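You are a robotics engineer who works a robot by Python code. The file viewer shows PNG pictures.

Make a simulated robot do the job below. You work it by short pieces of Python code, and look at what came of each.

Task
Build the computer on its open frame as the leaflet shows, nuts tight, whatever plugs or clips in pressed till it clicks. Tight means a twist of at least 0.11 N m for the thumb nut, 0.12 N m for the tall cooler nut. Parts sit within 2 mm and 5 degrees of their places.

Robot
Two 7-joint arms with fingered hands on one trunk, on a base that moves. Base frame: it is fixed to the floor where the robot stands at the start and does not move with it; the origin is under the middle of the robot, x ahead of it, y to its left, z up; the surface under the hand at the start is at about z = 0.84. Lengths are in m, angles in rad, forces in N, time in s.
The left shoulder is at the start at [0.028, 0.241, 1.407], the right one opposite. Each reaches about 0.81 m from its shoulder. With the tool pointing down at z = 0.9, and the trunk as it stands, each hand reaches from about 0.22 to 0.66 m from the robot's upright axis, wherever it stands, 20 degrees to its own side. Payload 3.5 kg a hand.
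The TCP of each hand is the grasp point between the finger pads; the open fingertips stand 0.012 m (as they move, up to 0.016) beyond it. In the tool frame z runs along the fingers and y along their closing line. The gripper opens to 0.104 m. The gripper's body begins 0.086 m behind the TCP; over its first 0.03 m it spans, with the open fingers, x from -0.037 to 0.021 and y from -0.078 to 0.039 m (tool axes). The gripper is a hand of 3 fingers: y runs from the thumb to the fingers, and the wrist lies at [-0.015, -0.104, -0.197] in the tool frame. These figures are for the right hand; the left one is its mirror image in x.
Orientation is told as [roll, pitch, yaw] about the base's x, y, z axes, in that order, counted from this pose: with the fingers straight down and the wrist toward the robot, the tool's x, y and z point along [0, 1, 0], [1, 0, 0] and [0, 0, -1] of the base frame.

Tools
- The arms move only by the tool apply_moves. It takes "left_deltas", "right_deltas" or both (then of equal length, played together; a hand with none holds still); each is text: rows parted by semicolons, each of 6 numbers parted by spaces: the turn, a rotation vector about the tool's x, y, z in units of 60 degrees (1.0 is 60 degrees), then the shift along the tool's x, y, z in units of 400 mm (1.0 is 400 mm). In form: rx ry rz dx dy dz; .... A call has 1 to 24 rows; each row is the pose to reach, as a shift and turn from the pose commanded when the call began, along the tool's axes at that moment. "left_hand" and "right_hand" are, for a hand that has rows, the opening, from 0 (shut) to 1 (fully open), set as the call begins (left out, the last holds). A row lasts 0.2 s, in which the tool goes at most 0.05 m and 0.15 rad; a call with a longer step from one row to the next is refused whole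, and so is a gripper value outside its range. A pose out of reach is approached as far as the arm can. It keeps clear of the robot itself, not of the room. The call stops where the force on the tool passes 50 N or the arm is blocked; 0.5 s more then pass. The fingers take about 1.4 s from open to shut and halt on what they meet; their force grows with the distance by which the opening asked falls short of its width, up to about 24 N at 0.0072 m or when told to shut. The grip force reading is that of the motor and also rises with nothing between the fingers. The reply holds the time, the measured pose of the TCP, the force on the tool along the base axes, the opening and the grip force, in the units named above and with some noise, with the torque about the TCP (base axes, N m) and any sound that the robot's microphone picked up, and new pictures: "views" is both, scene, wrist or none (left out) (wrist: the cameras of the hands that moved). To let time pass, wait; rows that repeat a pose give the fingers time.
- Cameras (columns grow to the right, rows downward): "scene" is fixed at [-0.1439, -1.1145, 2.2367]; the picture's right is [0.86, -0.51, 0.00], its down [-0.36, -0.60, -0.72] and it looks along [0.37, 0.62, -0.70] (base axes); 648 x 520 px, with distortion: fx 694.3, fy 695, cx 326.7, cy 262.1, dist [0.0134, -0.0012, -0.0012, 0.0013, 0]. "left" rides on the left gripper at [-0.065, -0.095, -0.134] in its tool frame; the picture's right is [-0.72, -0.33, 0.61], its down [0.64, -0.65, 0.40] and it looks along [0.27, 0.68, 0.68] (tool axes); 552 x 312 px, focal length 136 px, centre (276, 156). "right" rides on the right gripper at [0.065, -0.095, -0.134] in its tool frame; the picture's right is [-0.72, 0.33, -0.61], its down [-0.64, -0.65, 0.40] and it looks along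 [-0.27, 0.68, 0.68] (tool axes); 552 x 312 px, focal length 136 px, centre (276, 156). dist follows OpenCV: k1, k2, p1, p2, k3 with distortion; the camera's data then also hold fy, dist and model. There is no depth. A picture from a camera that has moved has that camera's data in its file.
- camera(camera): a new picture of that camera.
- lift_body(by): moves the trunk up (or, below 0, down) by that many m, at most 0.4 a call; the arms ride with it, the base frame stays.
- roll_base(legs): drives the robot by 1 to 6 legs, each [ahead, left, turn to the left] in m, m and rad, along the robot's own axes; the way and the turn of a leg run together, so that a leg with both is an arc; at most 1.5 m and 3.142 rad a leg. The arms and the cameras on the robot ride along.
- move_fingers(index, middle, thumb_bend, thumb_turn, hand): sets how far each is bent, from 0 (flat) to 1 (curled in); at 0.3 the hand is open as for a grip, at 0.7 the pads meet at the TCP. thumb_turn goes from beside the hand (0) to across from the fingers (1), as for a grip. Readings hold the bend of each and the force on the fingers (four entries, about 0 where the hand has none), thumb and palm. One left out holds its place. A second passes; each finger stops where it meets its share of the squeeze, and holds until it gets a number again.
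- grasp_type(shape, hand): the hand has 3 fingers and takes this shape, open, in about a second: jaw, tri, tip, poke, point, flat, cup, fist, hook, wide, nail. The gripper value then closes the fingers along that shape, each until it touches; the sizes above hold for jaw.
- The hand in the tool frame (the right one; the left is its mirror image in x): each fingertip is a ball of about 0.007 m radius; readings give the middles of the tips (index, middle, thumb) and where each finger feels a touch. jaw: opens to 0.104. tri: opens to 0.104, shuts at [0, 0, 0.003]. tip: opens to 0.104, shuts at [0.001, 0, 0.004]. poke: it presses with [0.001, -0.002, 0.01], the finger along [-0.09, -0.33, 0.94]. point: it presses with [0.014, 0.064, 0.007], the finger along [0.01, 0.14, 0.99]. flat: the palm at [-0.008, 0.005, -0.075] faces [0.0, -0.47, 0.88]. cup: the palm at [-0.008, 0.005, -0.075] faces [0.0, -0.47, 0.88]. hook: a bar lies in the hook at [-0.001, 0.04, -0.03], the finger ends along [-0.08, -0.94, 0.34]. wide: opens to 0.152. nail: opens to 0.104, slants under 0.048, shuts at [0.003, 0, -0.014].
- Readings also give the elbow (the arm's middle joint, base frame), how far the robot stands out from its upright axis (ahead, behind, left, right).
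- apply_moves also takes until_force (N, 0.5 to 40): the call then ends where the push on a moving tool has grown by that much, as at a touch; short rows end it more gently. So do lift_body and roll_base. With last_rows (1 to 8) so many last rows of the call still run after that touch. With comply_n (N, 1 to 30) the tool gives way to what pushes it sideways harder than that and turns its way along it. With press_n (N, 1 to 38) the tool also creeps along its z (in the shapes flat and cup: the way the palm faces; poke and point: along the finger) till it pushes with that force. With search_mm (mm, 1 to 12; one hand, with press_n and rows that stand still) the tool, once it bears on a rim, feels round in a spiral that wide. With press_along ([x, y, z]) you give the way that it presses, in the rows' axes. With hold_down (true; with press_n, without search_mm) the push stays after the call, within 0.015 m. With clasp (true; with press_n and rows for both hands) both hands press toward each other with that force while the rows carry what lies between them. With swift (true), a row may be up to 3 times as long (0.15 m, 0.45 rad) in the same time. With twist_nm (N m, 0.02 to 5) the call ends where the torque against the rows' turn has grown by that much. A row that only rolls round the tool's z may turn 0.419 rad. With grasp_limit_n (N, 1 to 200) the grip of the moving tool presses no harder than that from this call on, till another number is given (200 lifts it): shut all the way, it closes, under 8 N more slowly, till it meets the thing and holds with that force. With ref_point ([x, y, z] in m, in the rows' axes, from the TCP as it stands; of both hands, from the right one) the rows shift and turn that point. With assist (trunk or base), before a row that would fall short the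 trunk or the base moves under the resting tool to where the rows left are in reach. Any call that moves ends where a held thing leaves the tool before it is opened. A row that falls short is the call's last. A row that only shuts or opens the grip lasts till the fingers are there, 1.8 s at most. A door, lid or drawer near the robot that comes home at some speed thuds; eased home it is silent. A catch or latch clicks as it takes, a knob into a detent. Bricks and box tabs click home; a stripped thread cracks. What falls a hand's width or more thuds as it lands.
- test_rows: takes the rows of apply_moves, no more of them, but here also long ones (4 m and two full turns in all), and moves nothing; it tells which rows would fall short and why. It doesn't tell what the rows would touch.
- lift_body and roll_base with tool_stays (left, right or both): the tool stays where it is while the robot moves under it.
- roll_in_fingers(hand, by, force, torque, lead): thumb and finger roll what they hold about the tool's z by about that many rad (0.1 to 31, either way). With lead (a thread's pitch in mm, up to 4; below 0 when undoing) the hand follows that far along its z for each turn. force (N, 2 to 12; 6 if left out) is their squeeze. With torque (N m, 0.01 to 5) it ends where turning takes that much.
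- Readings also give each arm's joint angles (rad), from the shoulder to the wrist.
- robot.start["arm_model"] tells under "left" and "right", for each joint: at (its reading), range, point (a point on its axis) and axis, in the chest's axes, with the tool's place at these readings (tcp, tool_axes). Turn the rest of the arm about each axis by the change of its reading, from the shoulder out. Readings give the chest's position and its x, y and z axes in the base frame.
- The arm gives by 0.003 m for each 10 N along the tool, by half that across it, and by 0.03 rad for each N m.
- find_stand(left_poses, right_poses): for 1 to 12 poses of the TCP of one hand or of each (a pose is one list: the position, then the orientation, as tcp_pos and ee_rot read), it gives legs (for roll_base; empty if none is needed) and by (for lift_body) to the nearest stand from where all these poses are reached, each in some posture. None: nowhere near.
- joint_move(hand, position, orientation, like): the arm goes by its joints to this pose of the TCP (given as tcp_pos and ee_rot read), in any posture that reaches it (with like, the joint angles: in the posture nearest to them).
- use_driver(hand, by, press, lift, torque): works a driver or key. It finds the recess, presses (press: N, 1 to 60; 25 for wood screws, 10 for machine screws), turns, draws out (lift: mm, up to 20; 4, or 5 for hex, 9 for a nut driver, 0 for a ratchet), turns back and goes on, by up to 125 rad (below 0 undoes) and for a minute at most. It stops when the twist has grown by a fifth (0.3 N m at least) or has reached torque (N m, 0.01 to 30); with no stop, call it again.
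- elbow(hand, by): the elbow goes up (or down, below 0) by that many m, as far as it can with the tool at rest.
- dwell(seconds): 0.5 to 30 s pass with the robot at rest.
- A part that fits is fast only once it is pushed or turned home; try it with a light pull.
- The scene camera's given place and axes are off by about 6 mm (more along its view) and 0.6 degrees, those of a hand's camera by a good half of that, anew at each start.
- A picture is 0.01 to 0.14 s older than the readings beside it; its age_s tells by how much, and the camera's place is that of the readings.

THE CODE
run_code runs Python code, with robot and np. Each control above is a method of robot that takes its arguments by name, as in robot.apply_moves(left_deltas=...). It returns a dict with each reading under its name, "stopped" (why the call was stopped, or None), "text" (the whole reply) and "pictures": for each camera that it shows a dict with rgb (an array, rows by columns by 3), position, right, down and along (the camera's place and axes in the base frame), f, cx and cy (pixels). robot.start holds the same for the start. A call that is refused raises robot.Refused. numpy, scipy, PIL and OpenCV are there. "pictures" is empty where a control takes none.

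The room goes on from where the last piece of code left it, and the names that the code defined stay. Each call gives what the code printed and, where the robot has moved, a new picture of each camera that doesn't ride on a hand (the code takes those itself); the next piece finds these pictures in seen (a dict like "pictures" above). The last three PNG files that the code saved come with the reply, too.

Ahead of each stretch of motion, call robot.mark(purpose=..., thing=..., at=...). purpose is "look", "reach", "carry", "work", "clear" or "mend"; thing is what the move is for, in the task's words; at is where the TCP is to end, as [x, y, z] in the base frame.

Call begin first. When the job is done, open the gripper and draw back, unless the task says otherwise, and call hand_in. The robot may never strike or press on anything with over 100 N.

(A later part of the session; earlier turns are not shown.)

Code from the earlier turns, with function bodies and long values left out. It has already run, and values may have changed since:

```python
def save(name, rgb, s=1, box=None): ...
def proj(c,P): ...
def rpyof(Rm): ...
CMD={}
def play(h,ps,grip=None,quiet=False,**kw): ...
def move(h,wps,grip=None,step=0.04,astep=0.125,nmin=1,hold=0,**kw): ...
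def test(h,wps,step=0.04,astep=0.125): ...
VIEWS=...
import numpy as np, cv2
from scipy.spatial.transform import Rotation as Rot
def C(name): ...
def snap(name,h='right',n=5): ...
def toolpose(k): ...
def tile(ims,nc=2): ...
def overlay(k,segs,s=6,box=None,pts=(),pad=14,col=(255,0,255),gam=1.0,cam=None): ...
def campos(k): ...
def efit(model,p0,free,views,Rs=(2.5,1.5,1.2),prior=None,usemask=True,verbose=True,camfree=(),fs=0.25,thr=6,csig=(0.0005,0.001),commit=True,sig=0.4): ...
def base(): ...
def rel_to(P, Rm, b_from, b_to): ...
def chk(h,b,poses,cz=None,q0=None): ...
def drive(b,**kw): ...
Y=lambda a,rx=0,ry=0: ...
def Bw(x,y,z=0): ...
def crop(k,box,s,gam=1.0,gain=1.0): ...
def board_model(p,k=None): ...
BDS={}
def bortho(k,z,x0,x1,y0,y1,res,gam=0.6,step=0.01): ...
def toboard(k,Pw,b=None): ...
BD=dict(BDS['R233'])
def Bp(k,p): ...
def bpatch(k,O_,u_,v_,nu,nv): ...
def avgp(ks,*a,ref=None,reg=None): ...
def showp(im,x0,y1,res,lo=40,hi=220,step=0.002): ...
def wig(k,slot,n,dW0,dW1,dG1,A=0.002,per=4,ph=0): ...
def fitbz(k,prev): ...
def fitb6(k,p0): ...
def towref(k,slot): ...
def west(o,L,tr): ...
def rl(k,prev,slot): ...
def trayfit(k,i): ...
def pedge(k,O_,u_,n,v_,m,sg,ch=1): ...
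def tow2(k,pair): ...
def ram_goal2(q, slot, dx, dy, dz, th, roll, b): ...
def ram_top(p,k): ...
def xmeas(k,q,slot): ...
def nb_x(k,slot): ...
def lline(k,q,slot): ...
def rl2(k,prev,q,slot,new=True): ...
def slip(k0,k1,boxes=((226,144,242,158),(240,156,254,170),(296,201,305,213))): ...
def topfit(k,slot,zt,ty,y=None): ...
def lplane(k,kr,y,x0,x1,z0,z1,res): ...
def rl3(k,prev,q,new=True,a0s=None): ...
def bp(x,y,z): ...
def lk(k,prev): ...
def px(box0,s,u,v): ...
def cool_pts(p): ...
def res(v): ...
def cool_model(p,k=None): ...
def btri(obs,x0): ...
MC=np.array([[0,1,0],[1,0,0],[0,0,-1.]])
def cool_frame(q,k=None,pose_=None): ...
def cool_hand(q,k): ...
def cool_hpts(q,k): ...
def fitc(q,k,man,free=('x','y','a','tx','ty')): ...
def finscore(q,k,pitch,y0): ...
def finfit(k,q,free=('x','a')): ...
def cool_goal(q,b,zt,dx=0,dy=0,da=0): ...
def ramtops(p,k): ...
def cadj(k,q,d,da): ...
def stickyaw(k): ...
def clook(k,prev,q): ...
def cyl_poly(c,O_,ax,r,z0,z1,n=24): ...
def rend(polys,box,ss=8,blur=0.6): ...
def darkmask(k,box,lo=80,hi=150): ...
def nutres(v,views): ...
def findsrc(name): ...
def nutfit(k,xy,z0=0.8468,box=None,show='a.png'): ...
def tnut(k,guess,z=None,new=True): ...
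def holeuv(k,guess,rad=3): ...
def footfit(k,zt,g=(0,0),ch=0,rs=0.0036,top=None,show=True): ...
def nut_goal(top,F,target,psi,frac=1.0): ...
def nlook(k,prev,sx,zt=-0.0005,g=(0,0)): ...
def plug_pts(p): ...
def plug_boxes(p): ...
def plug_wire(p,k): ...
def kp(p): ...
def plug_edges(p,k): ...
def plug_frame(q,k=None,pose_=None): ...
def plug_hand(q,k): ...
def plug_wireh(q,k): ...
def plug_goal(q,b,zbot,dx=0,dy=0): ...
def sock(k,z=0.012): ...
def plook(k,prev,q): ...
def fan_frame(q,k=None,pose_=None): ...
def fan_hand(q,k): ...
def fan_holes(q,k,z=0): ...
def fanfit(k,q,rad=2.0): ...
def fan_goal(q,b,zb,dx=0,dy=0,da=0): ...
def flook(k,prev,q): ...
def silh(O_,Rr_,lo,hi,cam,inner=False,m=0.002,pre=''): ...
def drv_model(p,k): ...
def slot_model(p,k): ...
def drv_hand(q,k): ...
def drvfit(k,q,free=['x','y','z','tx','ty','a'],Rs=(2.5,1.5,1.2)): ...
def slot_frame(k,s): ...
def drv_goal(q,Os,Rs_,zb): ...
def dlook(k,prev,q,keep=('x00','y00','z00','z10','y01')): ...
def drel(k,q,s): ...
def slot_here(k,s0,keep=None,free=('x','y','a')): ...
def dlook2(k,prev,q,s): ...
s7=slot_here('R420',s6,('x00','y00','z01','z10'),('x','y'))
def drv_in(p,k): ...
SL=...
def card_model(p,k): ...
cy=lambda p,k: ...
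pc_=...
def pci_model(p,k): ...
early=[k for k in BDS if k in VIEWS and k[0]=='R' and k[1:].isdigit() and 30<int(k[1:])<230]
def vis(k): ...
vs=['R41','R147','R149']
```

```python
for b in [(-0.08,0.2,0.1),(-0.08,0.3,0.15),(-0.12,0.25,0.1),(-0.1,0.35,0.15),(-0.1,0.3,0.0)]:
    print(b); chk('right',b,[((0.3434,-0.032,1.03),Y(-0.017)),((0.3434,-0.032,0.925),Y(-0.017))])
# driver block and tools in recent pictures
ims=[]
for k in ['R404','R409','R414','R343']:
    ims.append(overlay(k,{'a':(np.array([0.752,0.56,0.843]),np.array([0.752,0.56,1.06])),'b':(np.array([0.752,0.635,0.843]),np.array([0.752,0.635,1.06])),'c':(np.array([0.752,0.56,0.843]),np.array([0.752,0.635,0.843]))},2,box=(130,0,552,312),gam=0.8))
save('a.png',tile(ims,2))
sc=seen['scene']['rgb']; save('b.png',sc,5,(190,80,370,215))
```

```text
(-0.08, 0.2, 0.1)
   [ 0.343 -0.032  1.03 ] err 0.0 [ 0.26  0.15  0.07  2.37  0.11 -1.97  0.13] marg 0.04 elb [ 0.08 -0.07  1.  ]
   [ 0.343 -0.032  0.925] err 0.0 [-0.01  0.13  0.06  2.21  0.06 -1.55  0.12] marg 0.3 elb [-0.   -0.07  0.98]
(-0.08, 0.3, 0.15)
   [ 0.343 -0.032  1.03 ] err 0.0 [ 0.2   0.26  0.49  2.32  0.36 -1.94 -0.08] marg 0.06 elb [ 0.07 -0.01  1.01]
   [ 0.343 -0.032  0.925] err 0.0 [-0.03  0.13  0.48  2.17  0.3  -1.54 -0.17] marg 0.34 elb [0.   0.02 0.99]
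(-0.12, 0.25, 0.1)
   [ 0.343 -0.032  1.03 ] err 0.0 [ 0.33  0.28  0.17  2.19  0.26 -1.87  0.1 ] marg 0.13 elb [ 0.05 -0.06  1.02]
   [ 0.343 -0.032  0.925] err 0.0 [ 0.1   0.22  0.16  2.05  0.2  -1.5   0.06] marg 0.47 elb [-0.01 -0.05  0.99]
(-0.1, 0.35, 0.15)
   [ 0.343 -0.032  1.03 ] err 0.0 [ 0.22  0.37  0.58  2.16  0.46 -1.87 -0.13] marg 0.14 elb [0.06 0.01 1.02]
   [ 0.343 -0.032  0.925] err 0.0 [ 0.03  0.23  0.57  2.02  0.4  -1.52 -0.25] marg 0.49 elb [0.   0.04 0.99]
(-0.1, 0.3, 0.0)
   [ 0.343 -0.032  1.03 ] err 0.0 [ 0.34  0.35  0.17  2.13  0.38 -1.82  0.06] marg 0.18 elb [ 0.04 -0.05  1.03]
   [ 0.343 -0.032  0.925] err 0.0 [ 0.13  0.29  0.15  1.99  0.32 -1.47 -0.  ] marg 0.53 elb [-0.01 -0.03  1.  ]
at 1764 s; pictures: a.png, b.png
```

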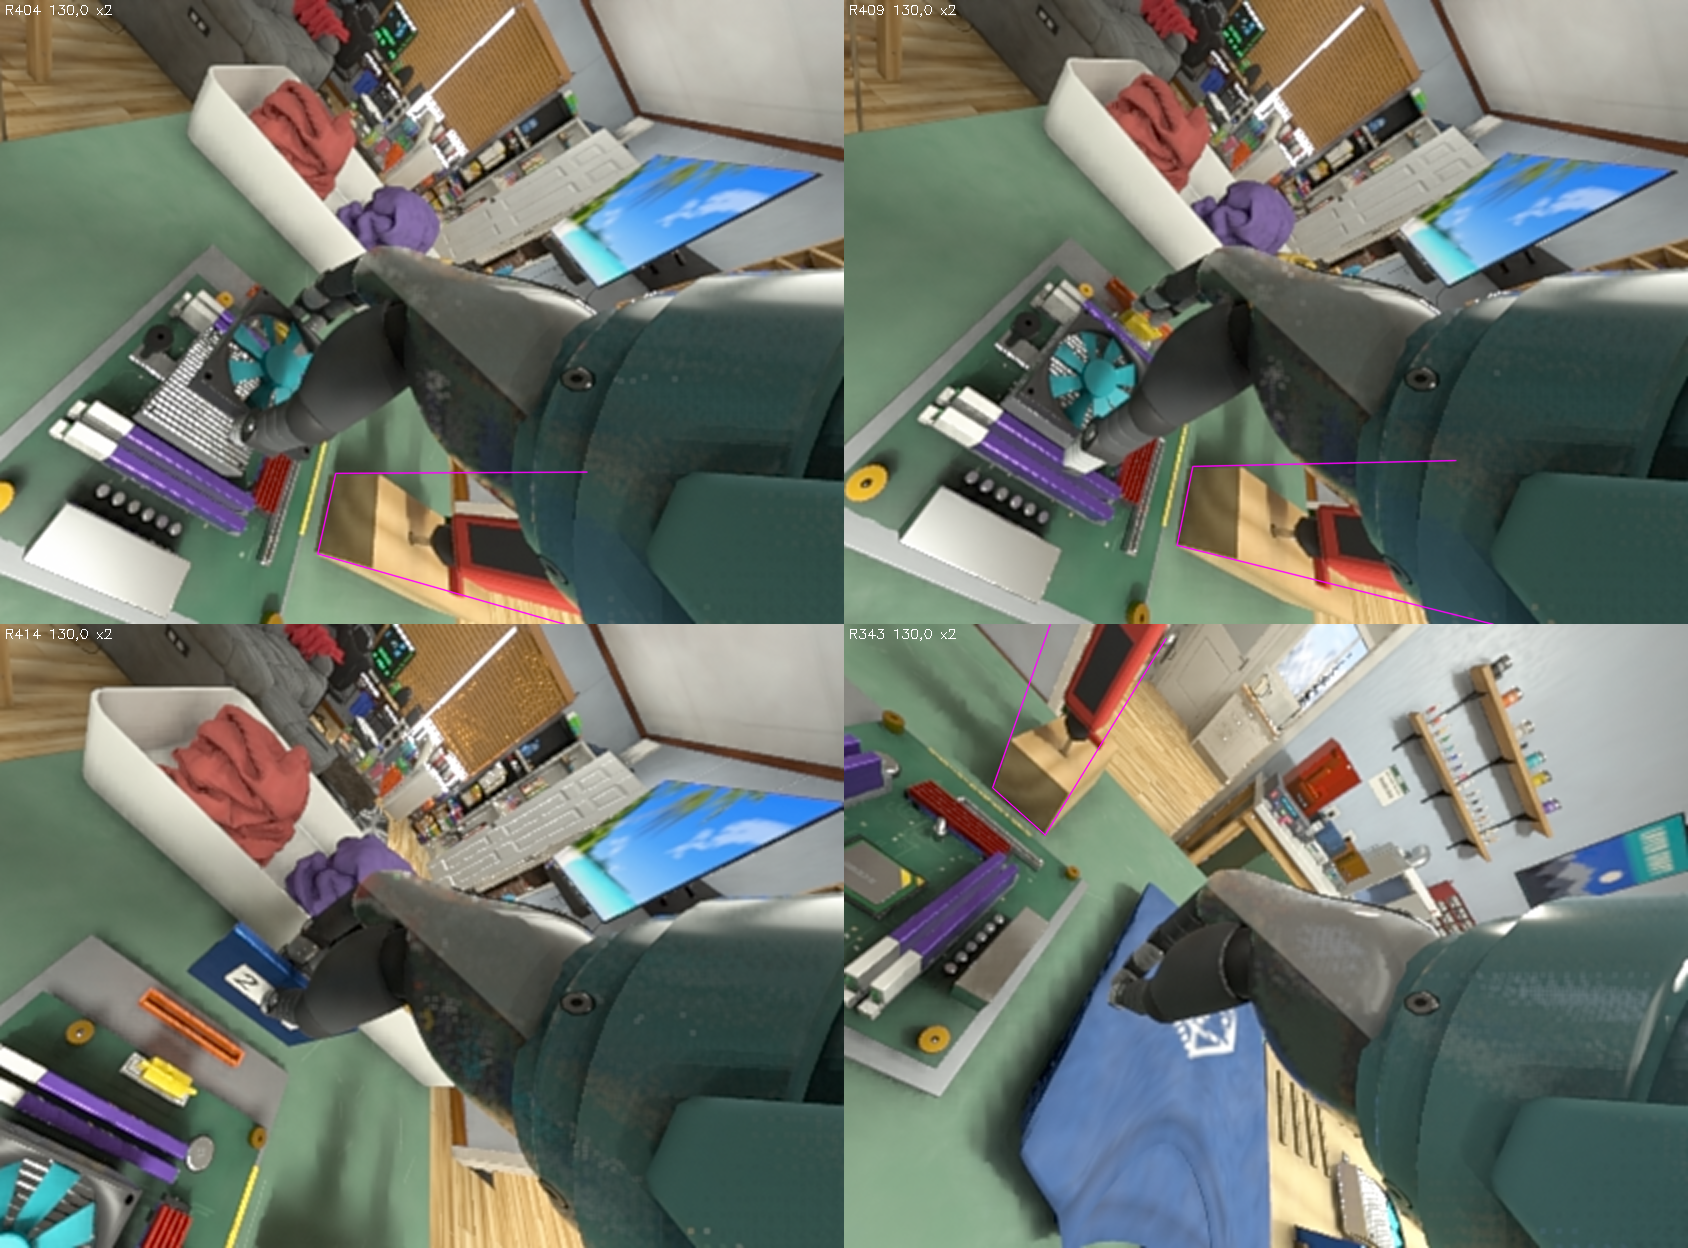

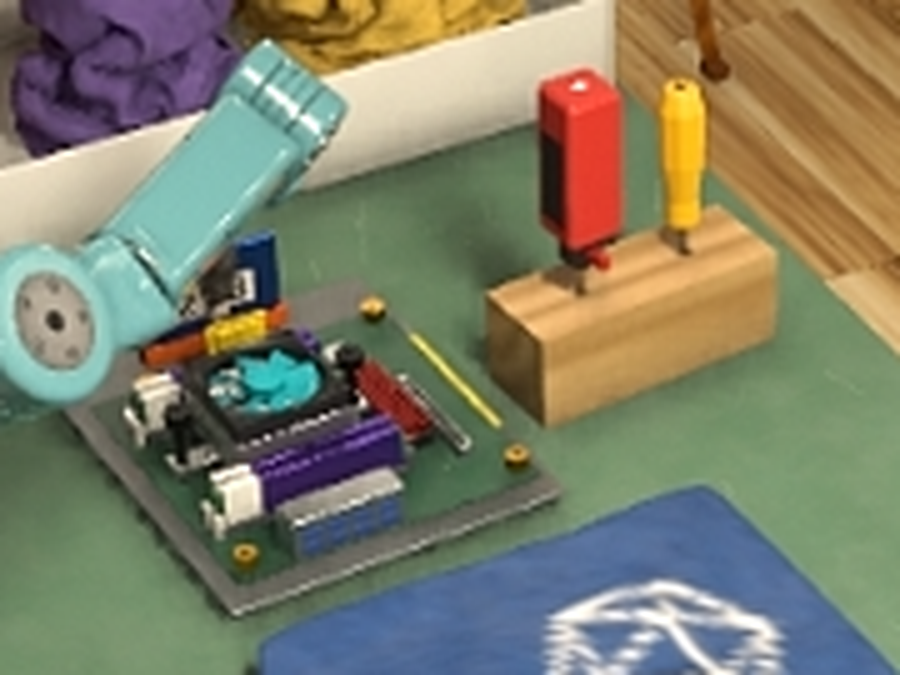

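```python
Pc,Rc=CMD['right']
robot.mark(purpose="clear",thing="drive",at=[0.594,0.7465,0.945])
Pn=Pc+np.array([-0.0005,0,0.003])
r=play('right',[(Pn,Rc)]*2,quiet=False)
r=play('right',[(Pn,Rc)]*2,grip=0.18,quiet=True)
r=move('right',[(np.array([Pn[0],Pn[1],0.945]),Rc)],step=0.02)
snap('R421'); BDS['R421']=dict(BDS['R420']); SL['R421']=slot_here('R421',s7,('x00','y00','z01','z10'),('x','y'))
p=efit(drv_in,dict(x=0,y=0,z=-0.009,tx=0,ty=0,a=0),['x','y','z','tx','ty'],['R421'],Rs=(3,2,1.2),thr=5,usemask=False,prior={'y':(0,0.0004),'tx':(0,0.05),'ty':(0,0.004)})
save('a.png',overlay('R421',{**drv_in(p,'R421'),**slot_model(SL['R421'],'R421')},9,box=(185,140,315,240),gam=0.7,col=(0,255,255)))
```

```text
t 1764.7 stop: None | P [0.5936 0.7466 0.8865] rpy [-0.007 -0.011  1.58 ] F [2.0, 1.7, 1.6] T [0.02, -0.03, 0.05] w 0.0044 gf 22.8 [15.5, 7.7, 0.0, 0.0, 20.9, 0.0]
    right_touch : [[0.0008, 0.0026, 0.0032], [-0.0119, 0.0032, 0.0029], [-0.0003, -0.0039, 0.002]]
    right joints allow a turn about the tool's z of : [3.142, -0.524]
t 1768.2 stop: None | P [0.5938 0.7439 0.9419] rpy [-0.007 -0.011  1.58 ] F [0.6, -0.7, -0.6] T [0.0, -0.01, -0.02] w 0.017 gf 0.1 [0.0, 0.0, 0.0, 0.0, 0.0, 0.0]
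    right joints allow a turn about the tool's z of : [3.316, -0.698]
n 36 med px 0.067 x=0.0003(0.3) y=0.1432(0.1)
n 19 med px 0.059 x=-0.0002(0.3) y=-0.0000(0.3) z=-0.0038(1.2) tx=0.0507(11.2) ty=0.0005(3.4)
at 1768 s; pictures: scene, a.png
```

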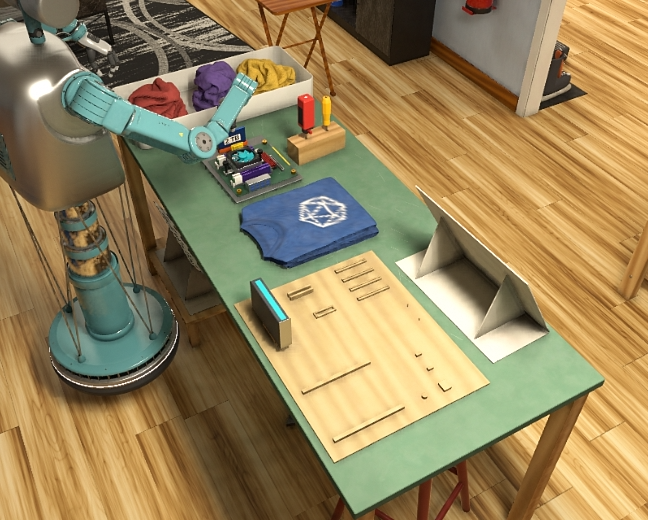

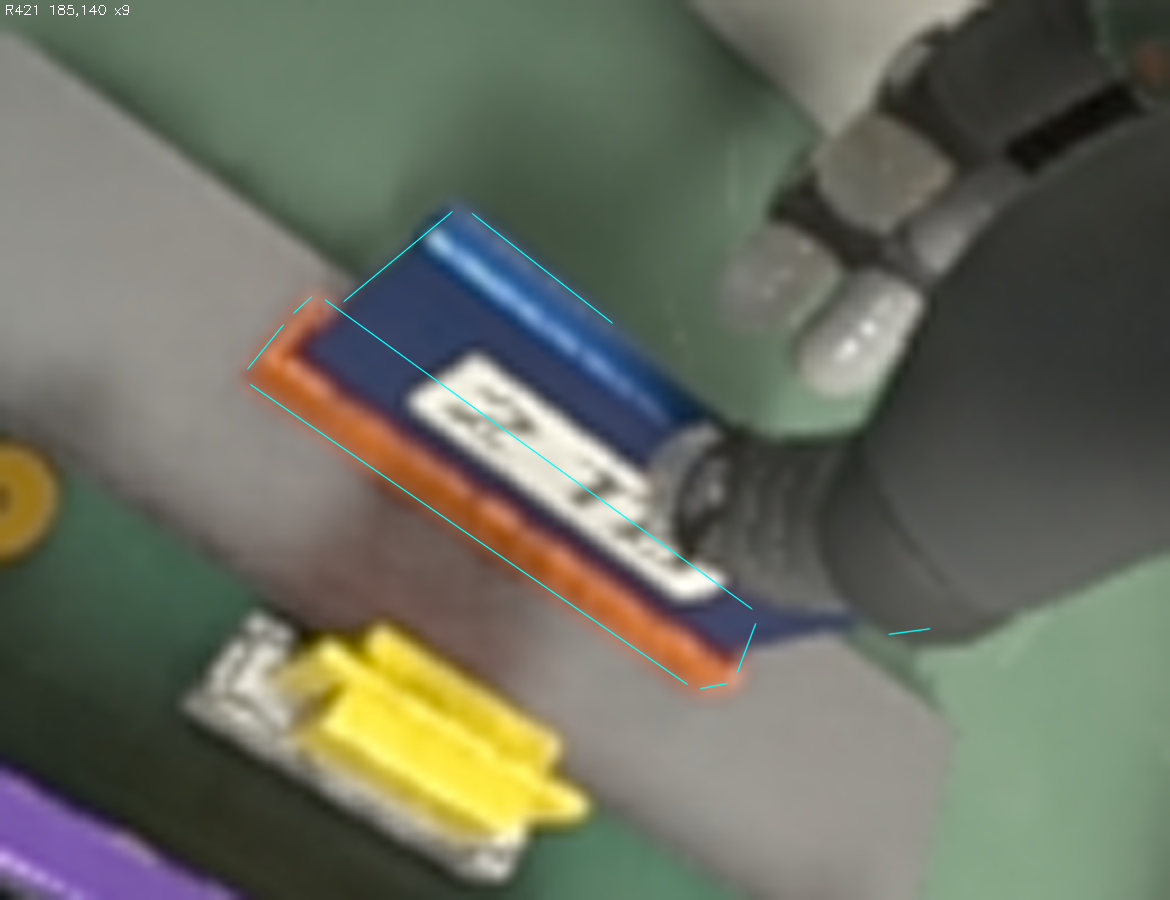

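```python
def drv_in2(p,k):
    Os,Rs_=slot_frame(k,SL[k]); O_=Os+Rs_@np.array([p['x'],p['y'],p['z']]); Rr_=Rs_@Rot.from_euler('xyz',[p['tx'],p['ty'],p['a']]).as_matrix(); W=lambda *v:O_+Rr_@np.array(v); L=0.0495; w=0.0035; H=0.07
    return {'near':(W(-L,w,0.022),W(-L,w,H-0.003)),'top':(W(-L+0.002,w,H),W(-0.005,w,H)),'far':(W(L,-w,0.02),W(L,-w,0.045))}
p=efit(drv_in2,dict(x=0,y=0,z=-0.0095,tx=0,ty=0,a=0),['x','y','tx','ty'],['R421'],Rs=(3,2,1.2),thr=5,usemask=False,prior={'y':(0,0.0004),'tx':(0,0.05),'ty':(0,0.004)})
p2=efit(drv_in2,p,['x','y','z','tx','ty'],['R421'],Rs=(2,1.2),thr=5,usemask=False,prior={'y':(0,0.0004),'tx':(0,0.05),'ty':(0,0.004)})
snap('L421','left'); print(campos('L421'))
Os,Rs_=slot_frame('R421',SL['R421'])
e=silh(Os,Rs_,(-0.05,-0.0035,-0.0095),(0.05,0.0035,0.0605),campos('L421'))
save('a.png',tile([overlay('R421',drv_in2(p,'R421'),7,box=(195,150,305,230),gam=0.7,col=(0,255,255)),overlay('L421',e,700,gam=0.7,pad=12,col=(0,255,255))],2))
```

```text
n 27 med px 0.055 x=0.0001(0.3) y=0.0000(0.3) tx=-0.0022(5.5) ty=0.0005(3.4)
n 27 med px 0.056 x=0.0001(0.3) y=0.0000(0.3) z=-0.0094(1.5) tx=-0.0016(15.9) ty=0.0005(3.4)
[0.1858 1.071  1.1881]
at 1768 s; pictures: a.png
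```

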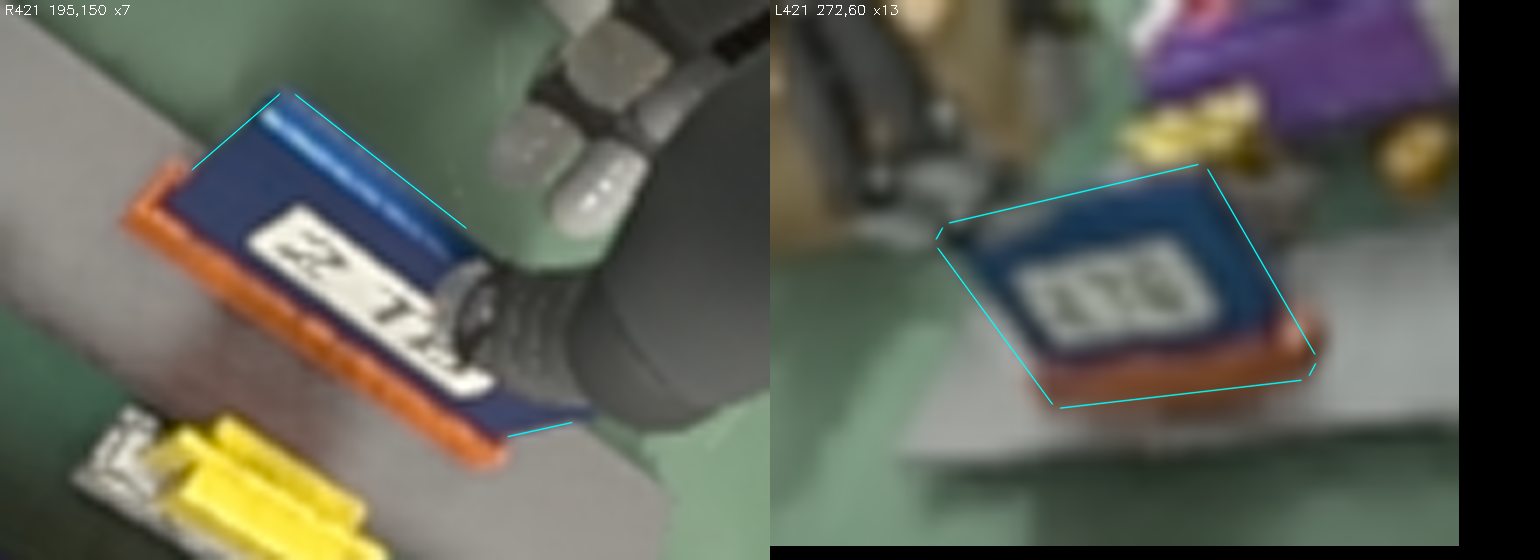

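```python
CA=-0.0166; RCd=Y(CA); PCd=np.array([0.3434,-0.0263,0.928])+Rot.from_euler('z',CA).as_matrix()@np.array([0,-0.005,0])
robot.mark(purpose="reach",thing="graphics card",at=[float(v) for v in PCd])
Pc,Rc=CMD['right']
b=(-0.12,0.30,0.05); Pm,Rm_=rel_to(np.array([PCd[0],PCd[1],0.995]),RCd,base(),np.array(b)); print(Pm,rpyof(Rm_))
wps=[(Pc+np.array([-0.003,-0.015,0.025]),Y(1.5)),(Pm,Rm_)]
print(test('right',wps))
```

```text
[0.5577 0.5078 0.995 ] [0.     0.     0.1814]
every row is in reach
right fingertips at the last pose, as now bent (base frame): [[0.572, 0.515, 0.989], [0.575, 0.498, 0.989], [0.539, 0.503, 0.99]]
at 1768 s; pictures: scene
```

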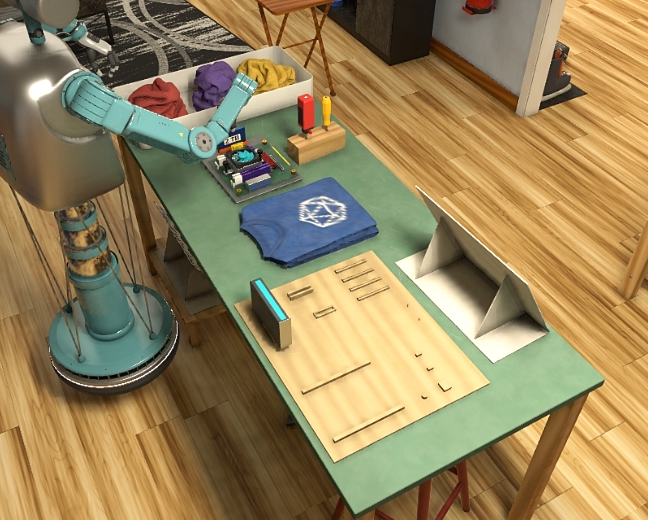

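```python
r=move('right',wps,grip=0.58,astep=0.14)
snap('R422'); BDS['R422']=efit(board_model,dict(BD,**BDS['R408']),['x','y','a'],['R422'],thr=4,Rs=(5,3,2,1.2),verbose=True)
r=drive(b); snap('R423')
p=efit(card_model,pc_,['x','y','a'],['R423'],Rs=(3.5,2.5,1.5,1.2),thr=5)
save('a.png',tile([overlay('R423',card_model(p,'R423'),900,pad=15,gam=0.6),crop('R422',(100,20,330,220),4,0.7)],2))
```

```text
t 1770.9 stop: None | P [0.5574 0.5082 0.9929] rpy [0.003 0.009 0.174] F [1.1, 1.3, 0.2] T [0.0, -0.03, 0.0] w 0.0596 gf 0.0 [0.1, 0.0, 0.0, 0.0, 0.1, 0.0]
    right joints allow a turn about the tool's z of : [0.873, -3.665]
n 214 med px 0.136 x=0.5993(0.1) y=0.5992(0.1) a=0.0219(0.8)
base [-0.1128, 0.2919, 0.064] stop None
    right P [ 0.3515 -0.0262  0.9934] rpy [ 0.001  0.007 -0.009] F [0.7, 0.3, -1.1] T [0.0, 0.01, 0.01] w 0.0596 gf 0.1 [0.1, 0.1, 0.0, 0.1, 0.0, 0.0]
n 146 med px 0.128 x=0.3445(0.1) y=-0.0253(0.1) a=-0.0112(2.5)
at 1774 s; pictures: scene, a.png
```

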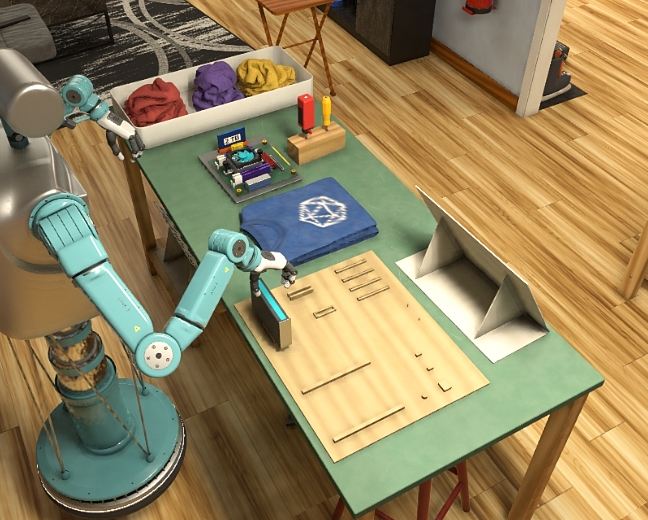

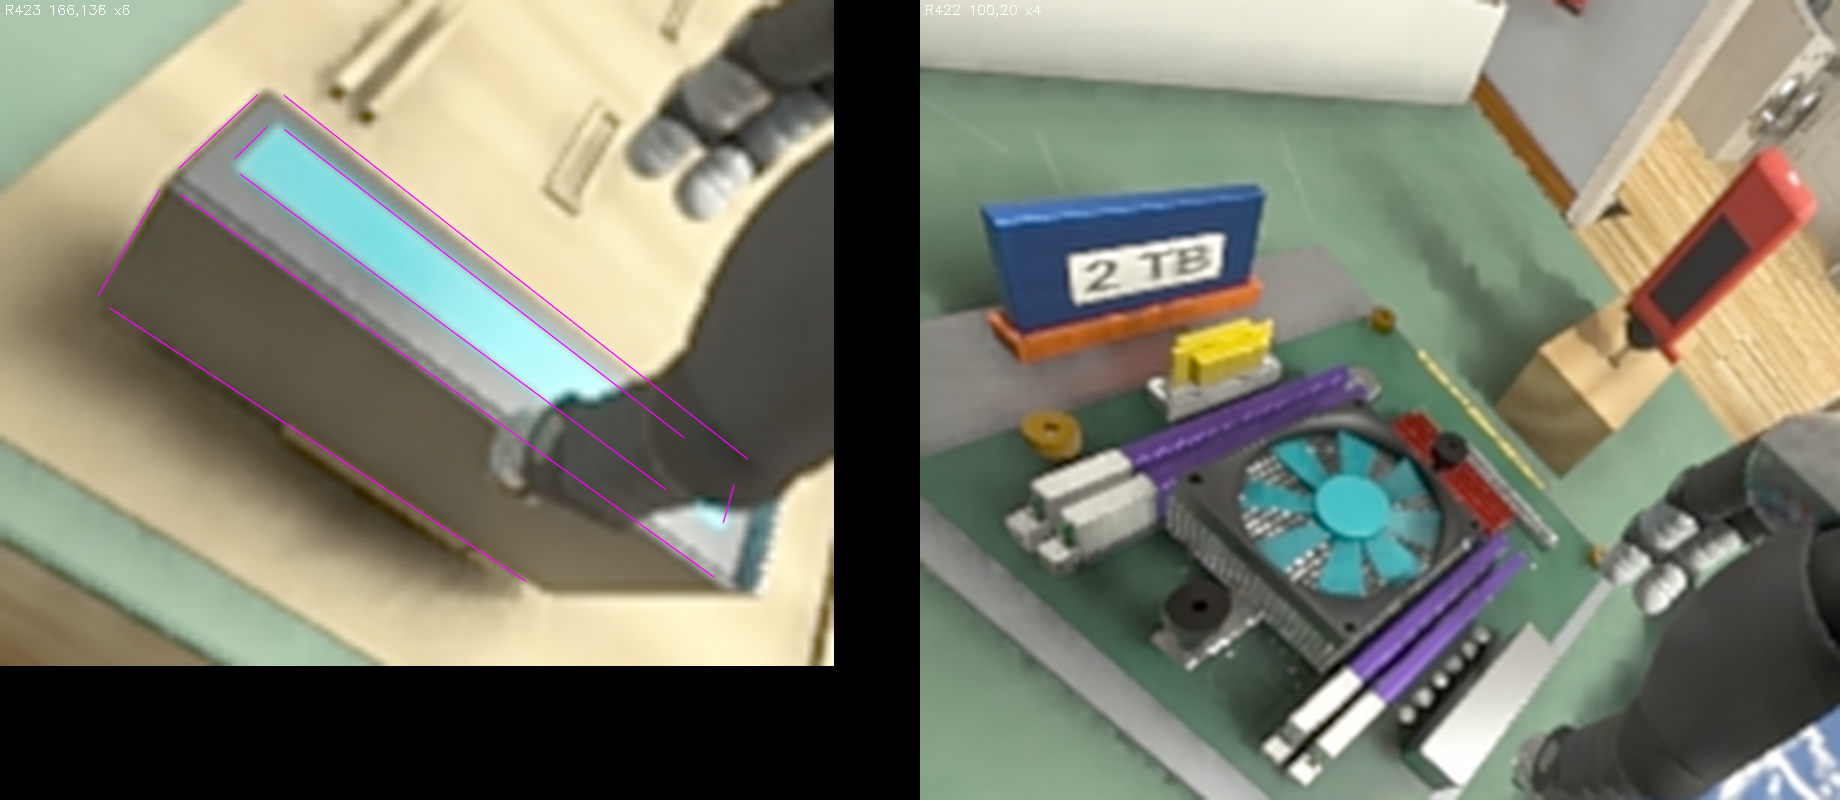

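```python
CA=-0.014; RCd=Y(CA); PCd=np.array([0.344,-0.0258,0.938])+Rot.from_euler('z',CA).as_matrix()@np.array([0,-0.002,0])
r=move('right',[(PCd+np.array([0,0,0.03]),RCd)],step=0.02,quiet=True)
r=move('right',[(PCd,RCd)],step=0.009,until_force=4)
if not r['stopped']:
    snap('R424'); p=efit(card_model,pc_,['x','y'],['R424'],Rs=(3.5,2.5,1.5,1.2),thr=5)
    r=play('right',[(PCd,RCd)]*3,grip=0.1,grasp_limit_n=20)
    print(r['right_fingertips']); snap('R425')
    save('a.png',tile([overlay(k,card_model(pc_,k),800,gam=0.6,pad=12) for k in ('R424','R425')],2))
```

```text
t 1776.4 stop: None | P [ 0.3438 -0.0282  0.9394] rpy [-0.003  0.001 -0.01 ] F [-0.9, -1.0, 0.3] T [0.01, 0.0, -0.01] w 0.0596 gf 0.0 [0.1, 0.1, 0.0, 0.0, 0.0, 0.0]
    right joints allow a turn about the tool's z of : [3.84, -3.665]
n 132 med px 0.153 x=0.3445(0.1) y=-0.0256(0.1)
t 1777.9 stop: None | P [ 0.3439 -0.0279  0.9389] rpy [-0.003  0.001 -0.01 ] F [-0.7, 1.2, 0.9] T [0.01, -0.02, 0.06] w 0.0244 gf 19.4 [12.4, 7.7, 0.0, 0.0, 19.4, 0.1]
    left_mean force : [0.1, -0.09, -0.02]
    right_mean force : [0.46, -0.01, 0.51]
    right_touch : [[0.0065, 0.0149, 0.0041], [-0.0108, 0.0139, 0.0043], [-0.0002, -0.0173, 0.0029]]
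    right joints allow a turn about the tool's z of : [3.84, -3.665]
[[0.0056, 0.0185, 0.0035], [-0.011, 0.0192, 0.0042], [-0.0001, -0.022, 0.0025]]
at 1778 s; pictures: scene, a.png
```

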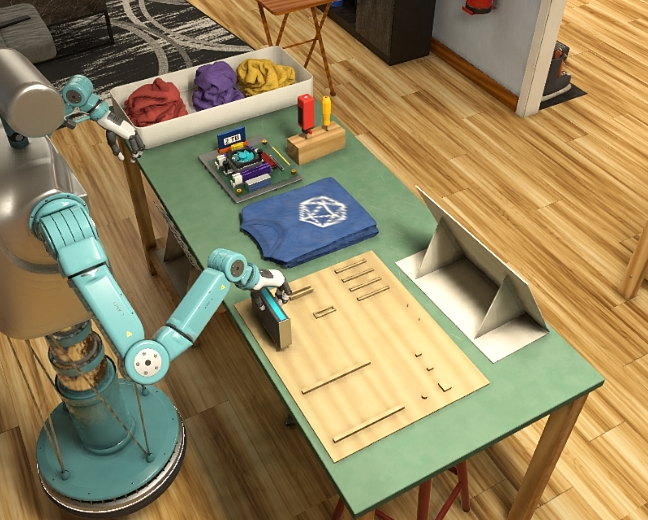

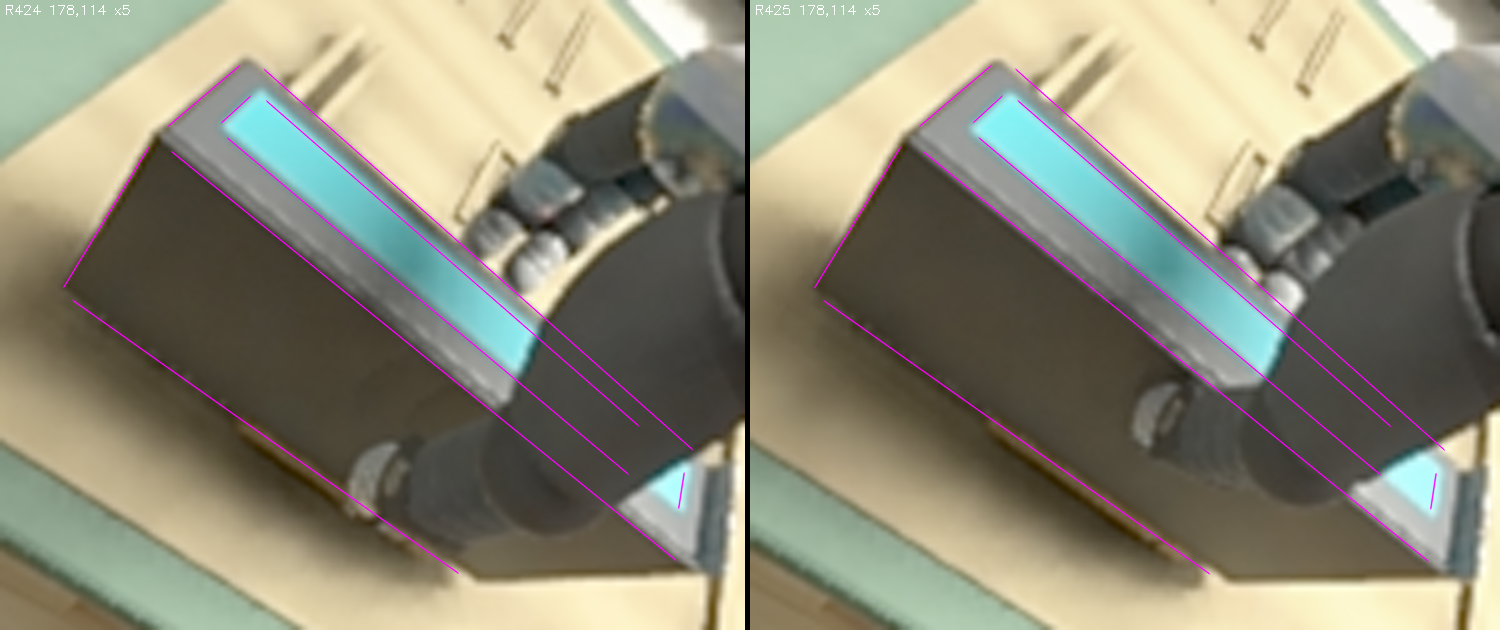

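```python
PCI=Bw(0.09,-0.003,0.094)
robot.mark(purpose="carry",thing="graphics card",at=[float(v) for v in PCI])
r=move('right',[(PCd+np.array([0,0,0.036]),RCd)],step=0.009,until_force=12)
print(r['right_fingertips']); snap('R426',n=8); snap('L426','left',n=8); snap('S426','scene',n=6)
P0=toolpose('R426')[0]
cor=[P0+np.array([x,y,z]) for x in (-0.02,0.02) for y in (-0.09,0.09) for z in (-0.1,0.02)]
save('a.png',tile([crop('R426',(180,140,300,245),8,0.5),overlay('L426',{},800,pts=cor,gam=0.6,pad=6)],2))
save('b.png',VIEWS['S426'][1]['rgb'],8,(230,240,330,370))
```

```text
t 1780.4 stop: None | P [ 0.3434 -0.0279  0.9742] rpy [-0.003  0.001 -0.01 ] F [0.1, -0.1, -3.0] T [0.01, 0.0, 0.01] w 0.024 gf 20.1 [12.3, 7.5, 0.0, 0.1, 19.6, 0.0]
    right_touch : [[0.0069, 0.0134, 0.0042], [-0.0107, 0.0137, 0.0037], [-0.0003, -0.0166, 0.0034]]
    right joints allow a turn about the tool's z of : [0.873, -3.665]
[[0.0056, 0.0185, 0.0035], [-0.012, 0.0195, 0.0044], [-0.0001, -0.022, 0.0025]]
at 1780 s; pictures: scene, a.png, b.png
```

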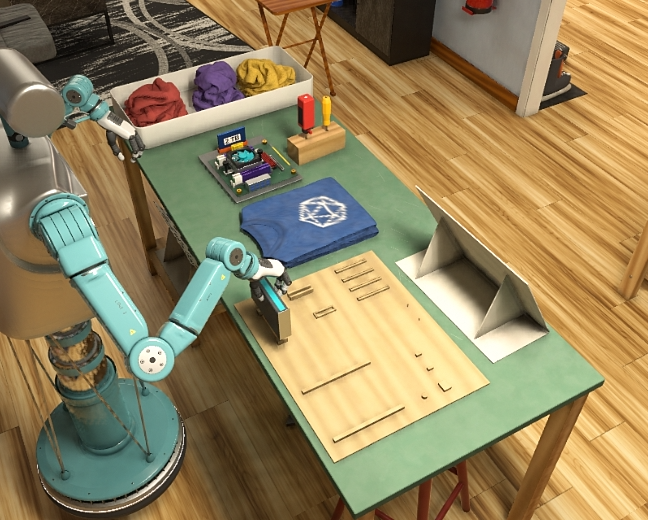

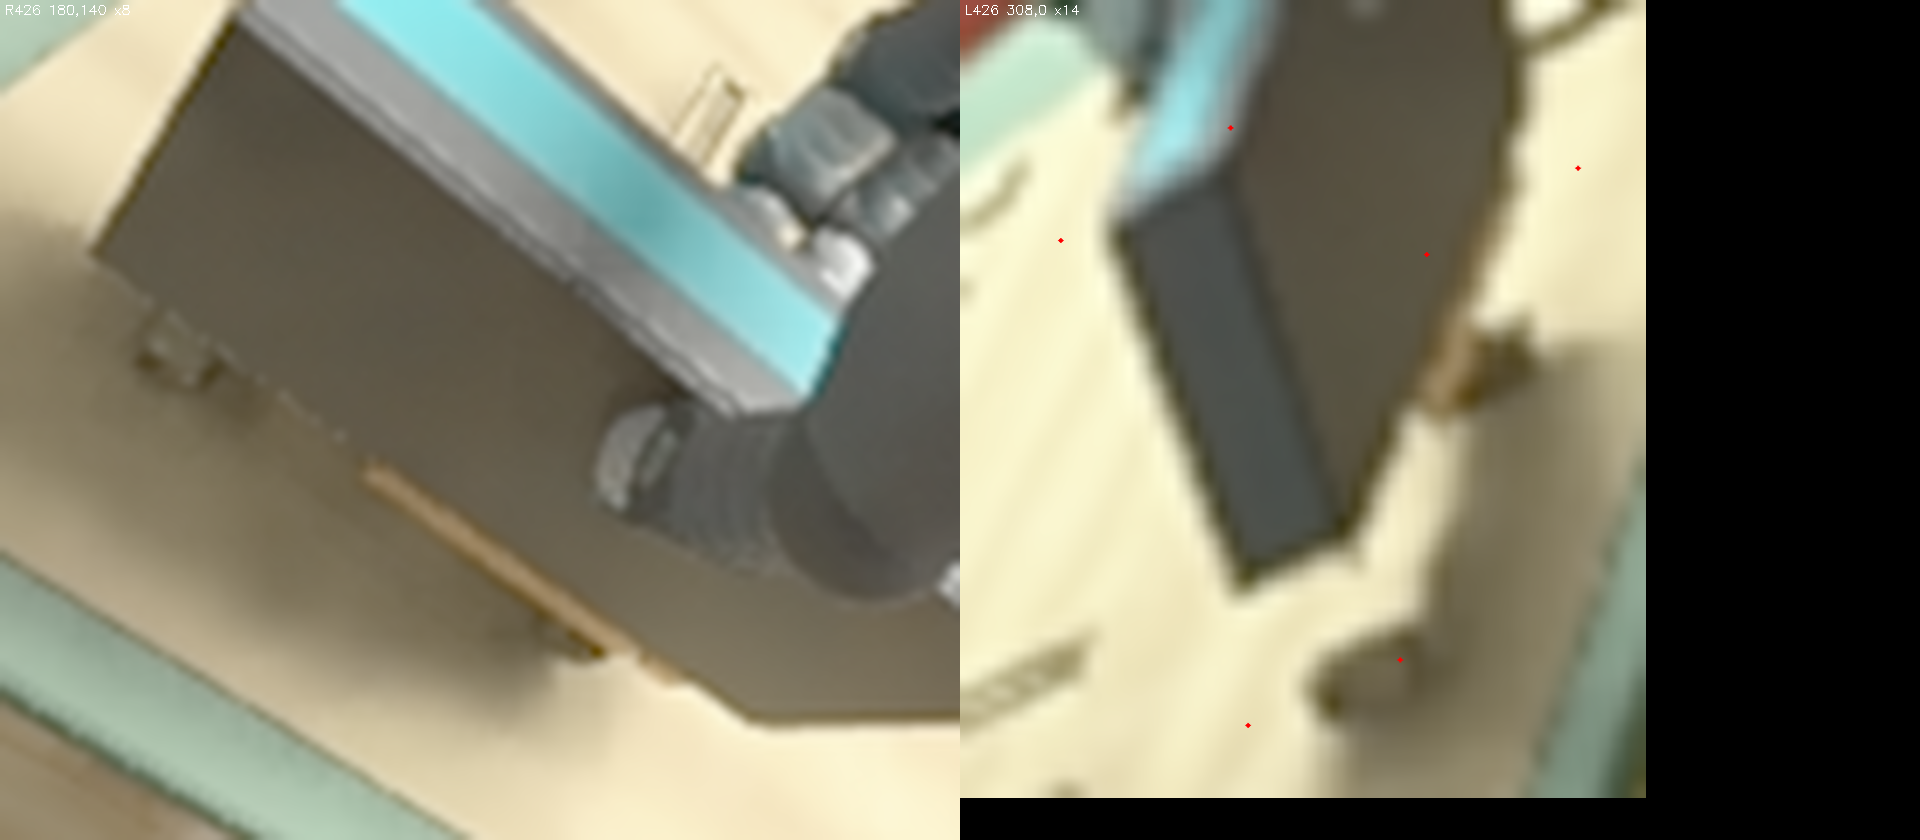

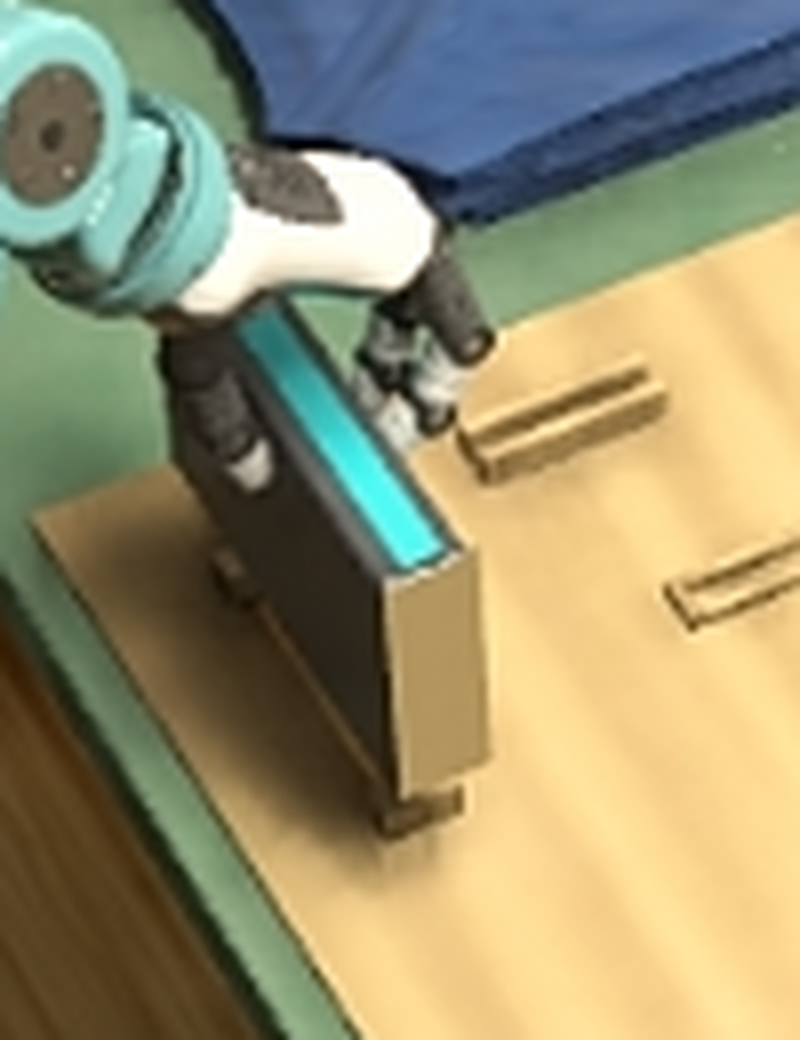

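```python
print(MC)
def card_hand(q,k,part='all'):
    O_,Rr_=cool_frame(q,k); W=lambda *v:O_+Rr_@np.array(v); w=0.016; L=q['L']; H=q['H']; cx=0.0019; cw=0.0072; cl=0.075; z=0.0004; cyw=(-0.7,0,0.7)
    e={'s0':(W(cx-cw,-0.012,z),W(cx-cw,cl-0.003,z),cyw),'s1':(W(cx+cw,-0.012,z),W(cx+cw,cl-0.003,z),cyw),'s2':(W(cx-cw+0.002,cl,z),W(cx+cw-0.002,cl,z),cyw),'s3':(W(cx-cw+0.002,-cl,z),W(cx+cw-0.004,-cl,z),cyw),
       'v1':(W(-w,L,-0.004),W(-w,L,-H+0.004)),'v0':(W(q['k0'],-0.0836,-0.004),W(q['k0'],-0.0836,-H+0.004)),'b1':(W(-w,L-0.004,-H),W(-w,q['t1']+0.004,-H)),'b2':(W(-w,q['t0']-0.003,-H),W(-w,-0.08,-H))}
    gw=(0.7,0,-0.7); xt=q['xt']; zt=-q['D']
    t={'tb':(W(xt,q['t0']+0.014,zt),W(xt,q['t1']-0.002,zt),gw),'tt':(W(-w,q['t0']+0.014,-H),W(-w,q['t1']-0.002,-H),gw),'te':(W(xt,q['t1'],zt+0.001),W(xt,q['t1'],-H-0.002),gw),'t0':(W(xt,q['t0'],zt+0.001),W(xt,q['t0'],-H-0.002),gw)}
    return {'all':{**e,**t},'body':e,'tongue':t}[part]
qc=dict(x=0.002,y=-0.0012,z=-0.0142,tx=0,ty=0,a=0,L=0.0815,H=0.0955,k0=-0.0172,xt=-0.014,D=0.106,t0=-0.066,t1=0.02)
prc={'y':(-0.0015,0.0008),'z':(-0.0142,0.0008),'tx':(0,0.02),'ty':(0,0.02)}
qc=efit(lambda q,k:card_hand(q,k,'body'),qc,['x','y','z','tx','ty','a'],['R426'],Rs=(3,2,1.2),thr=5,usemask=False,prior=prc)
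save('a.png',overlay('R426',card_hand(qc,'R426'),10,box=(180,120,330,245),gam=0.55))
```

```text
[[ 0.  1.  0.]
 [ 1.  0.  0.]
 [ 0.  0. -1.]]
n 134 med px 0.088 x=0.0018(0.2) y=-0.0018(0.2) z=-0.0147(0.3) tx=-0.0238(2.3) ty=0.0008(3.1) a=0.0121(2.2)
at 1780 s; pictures: a.png
```

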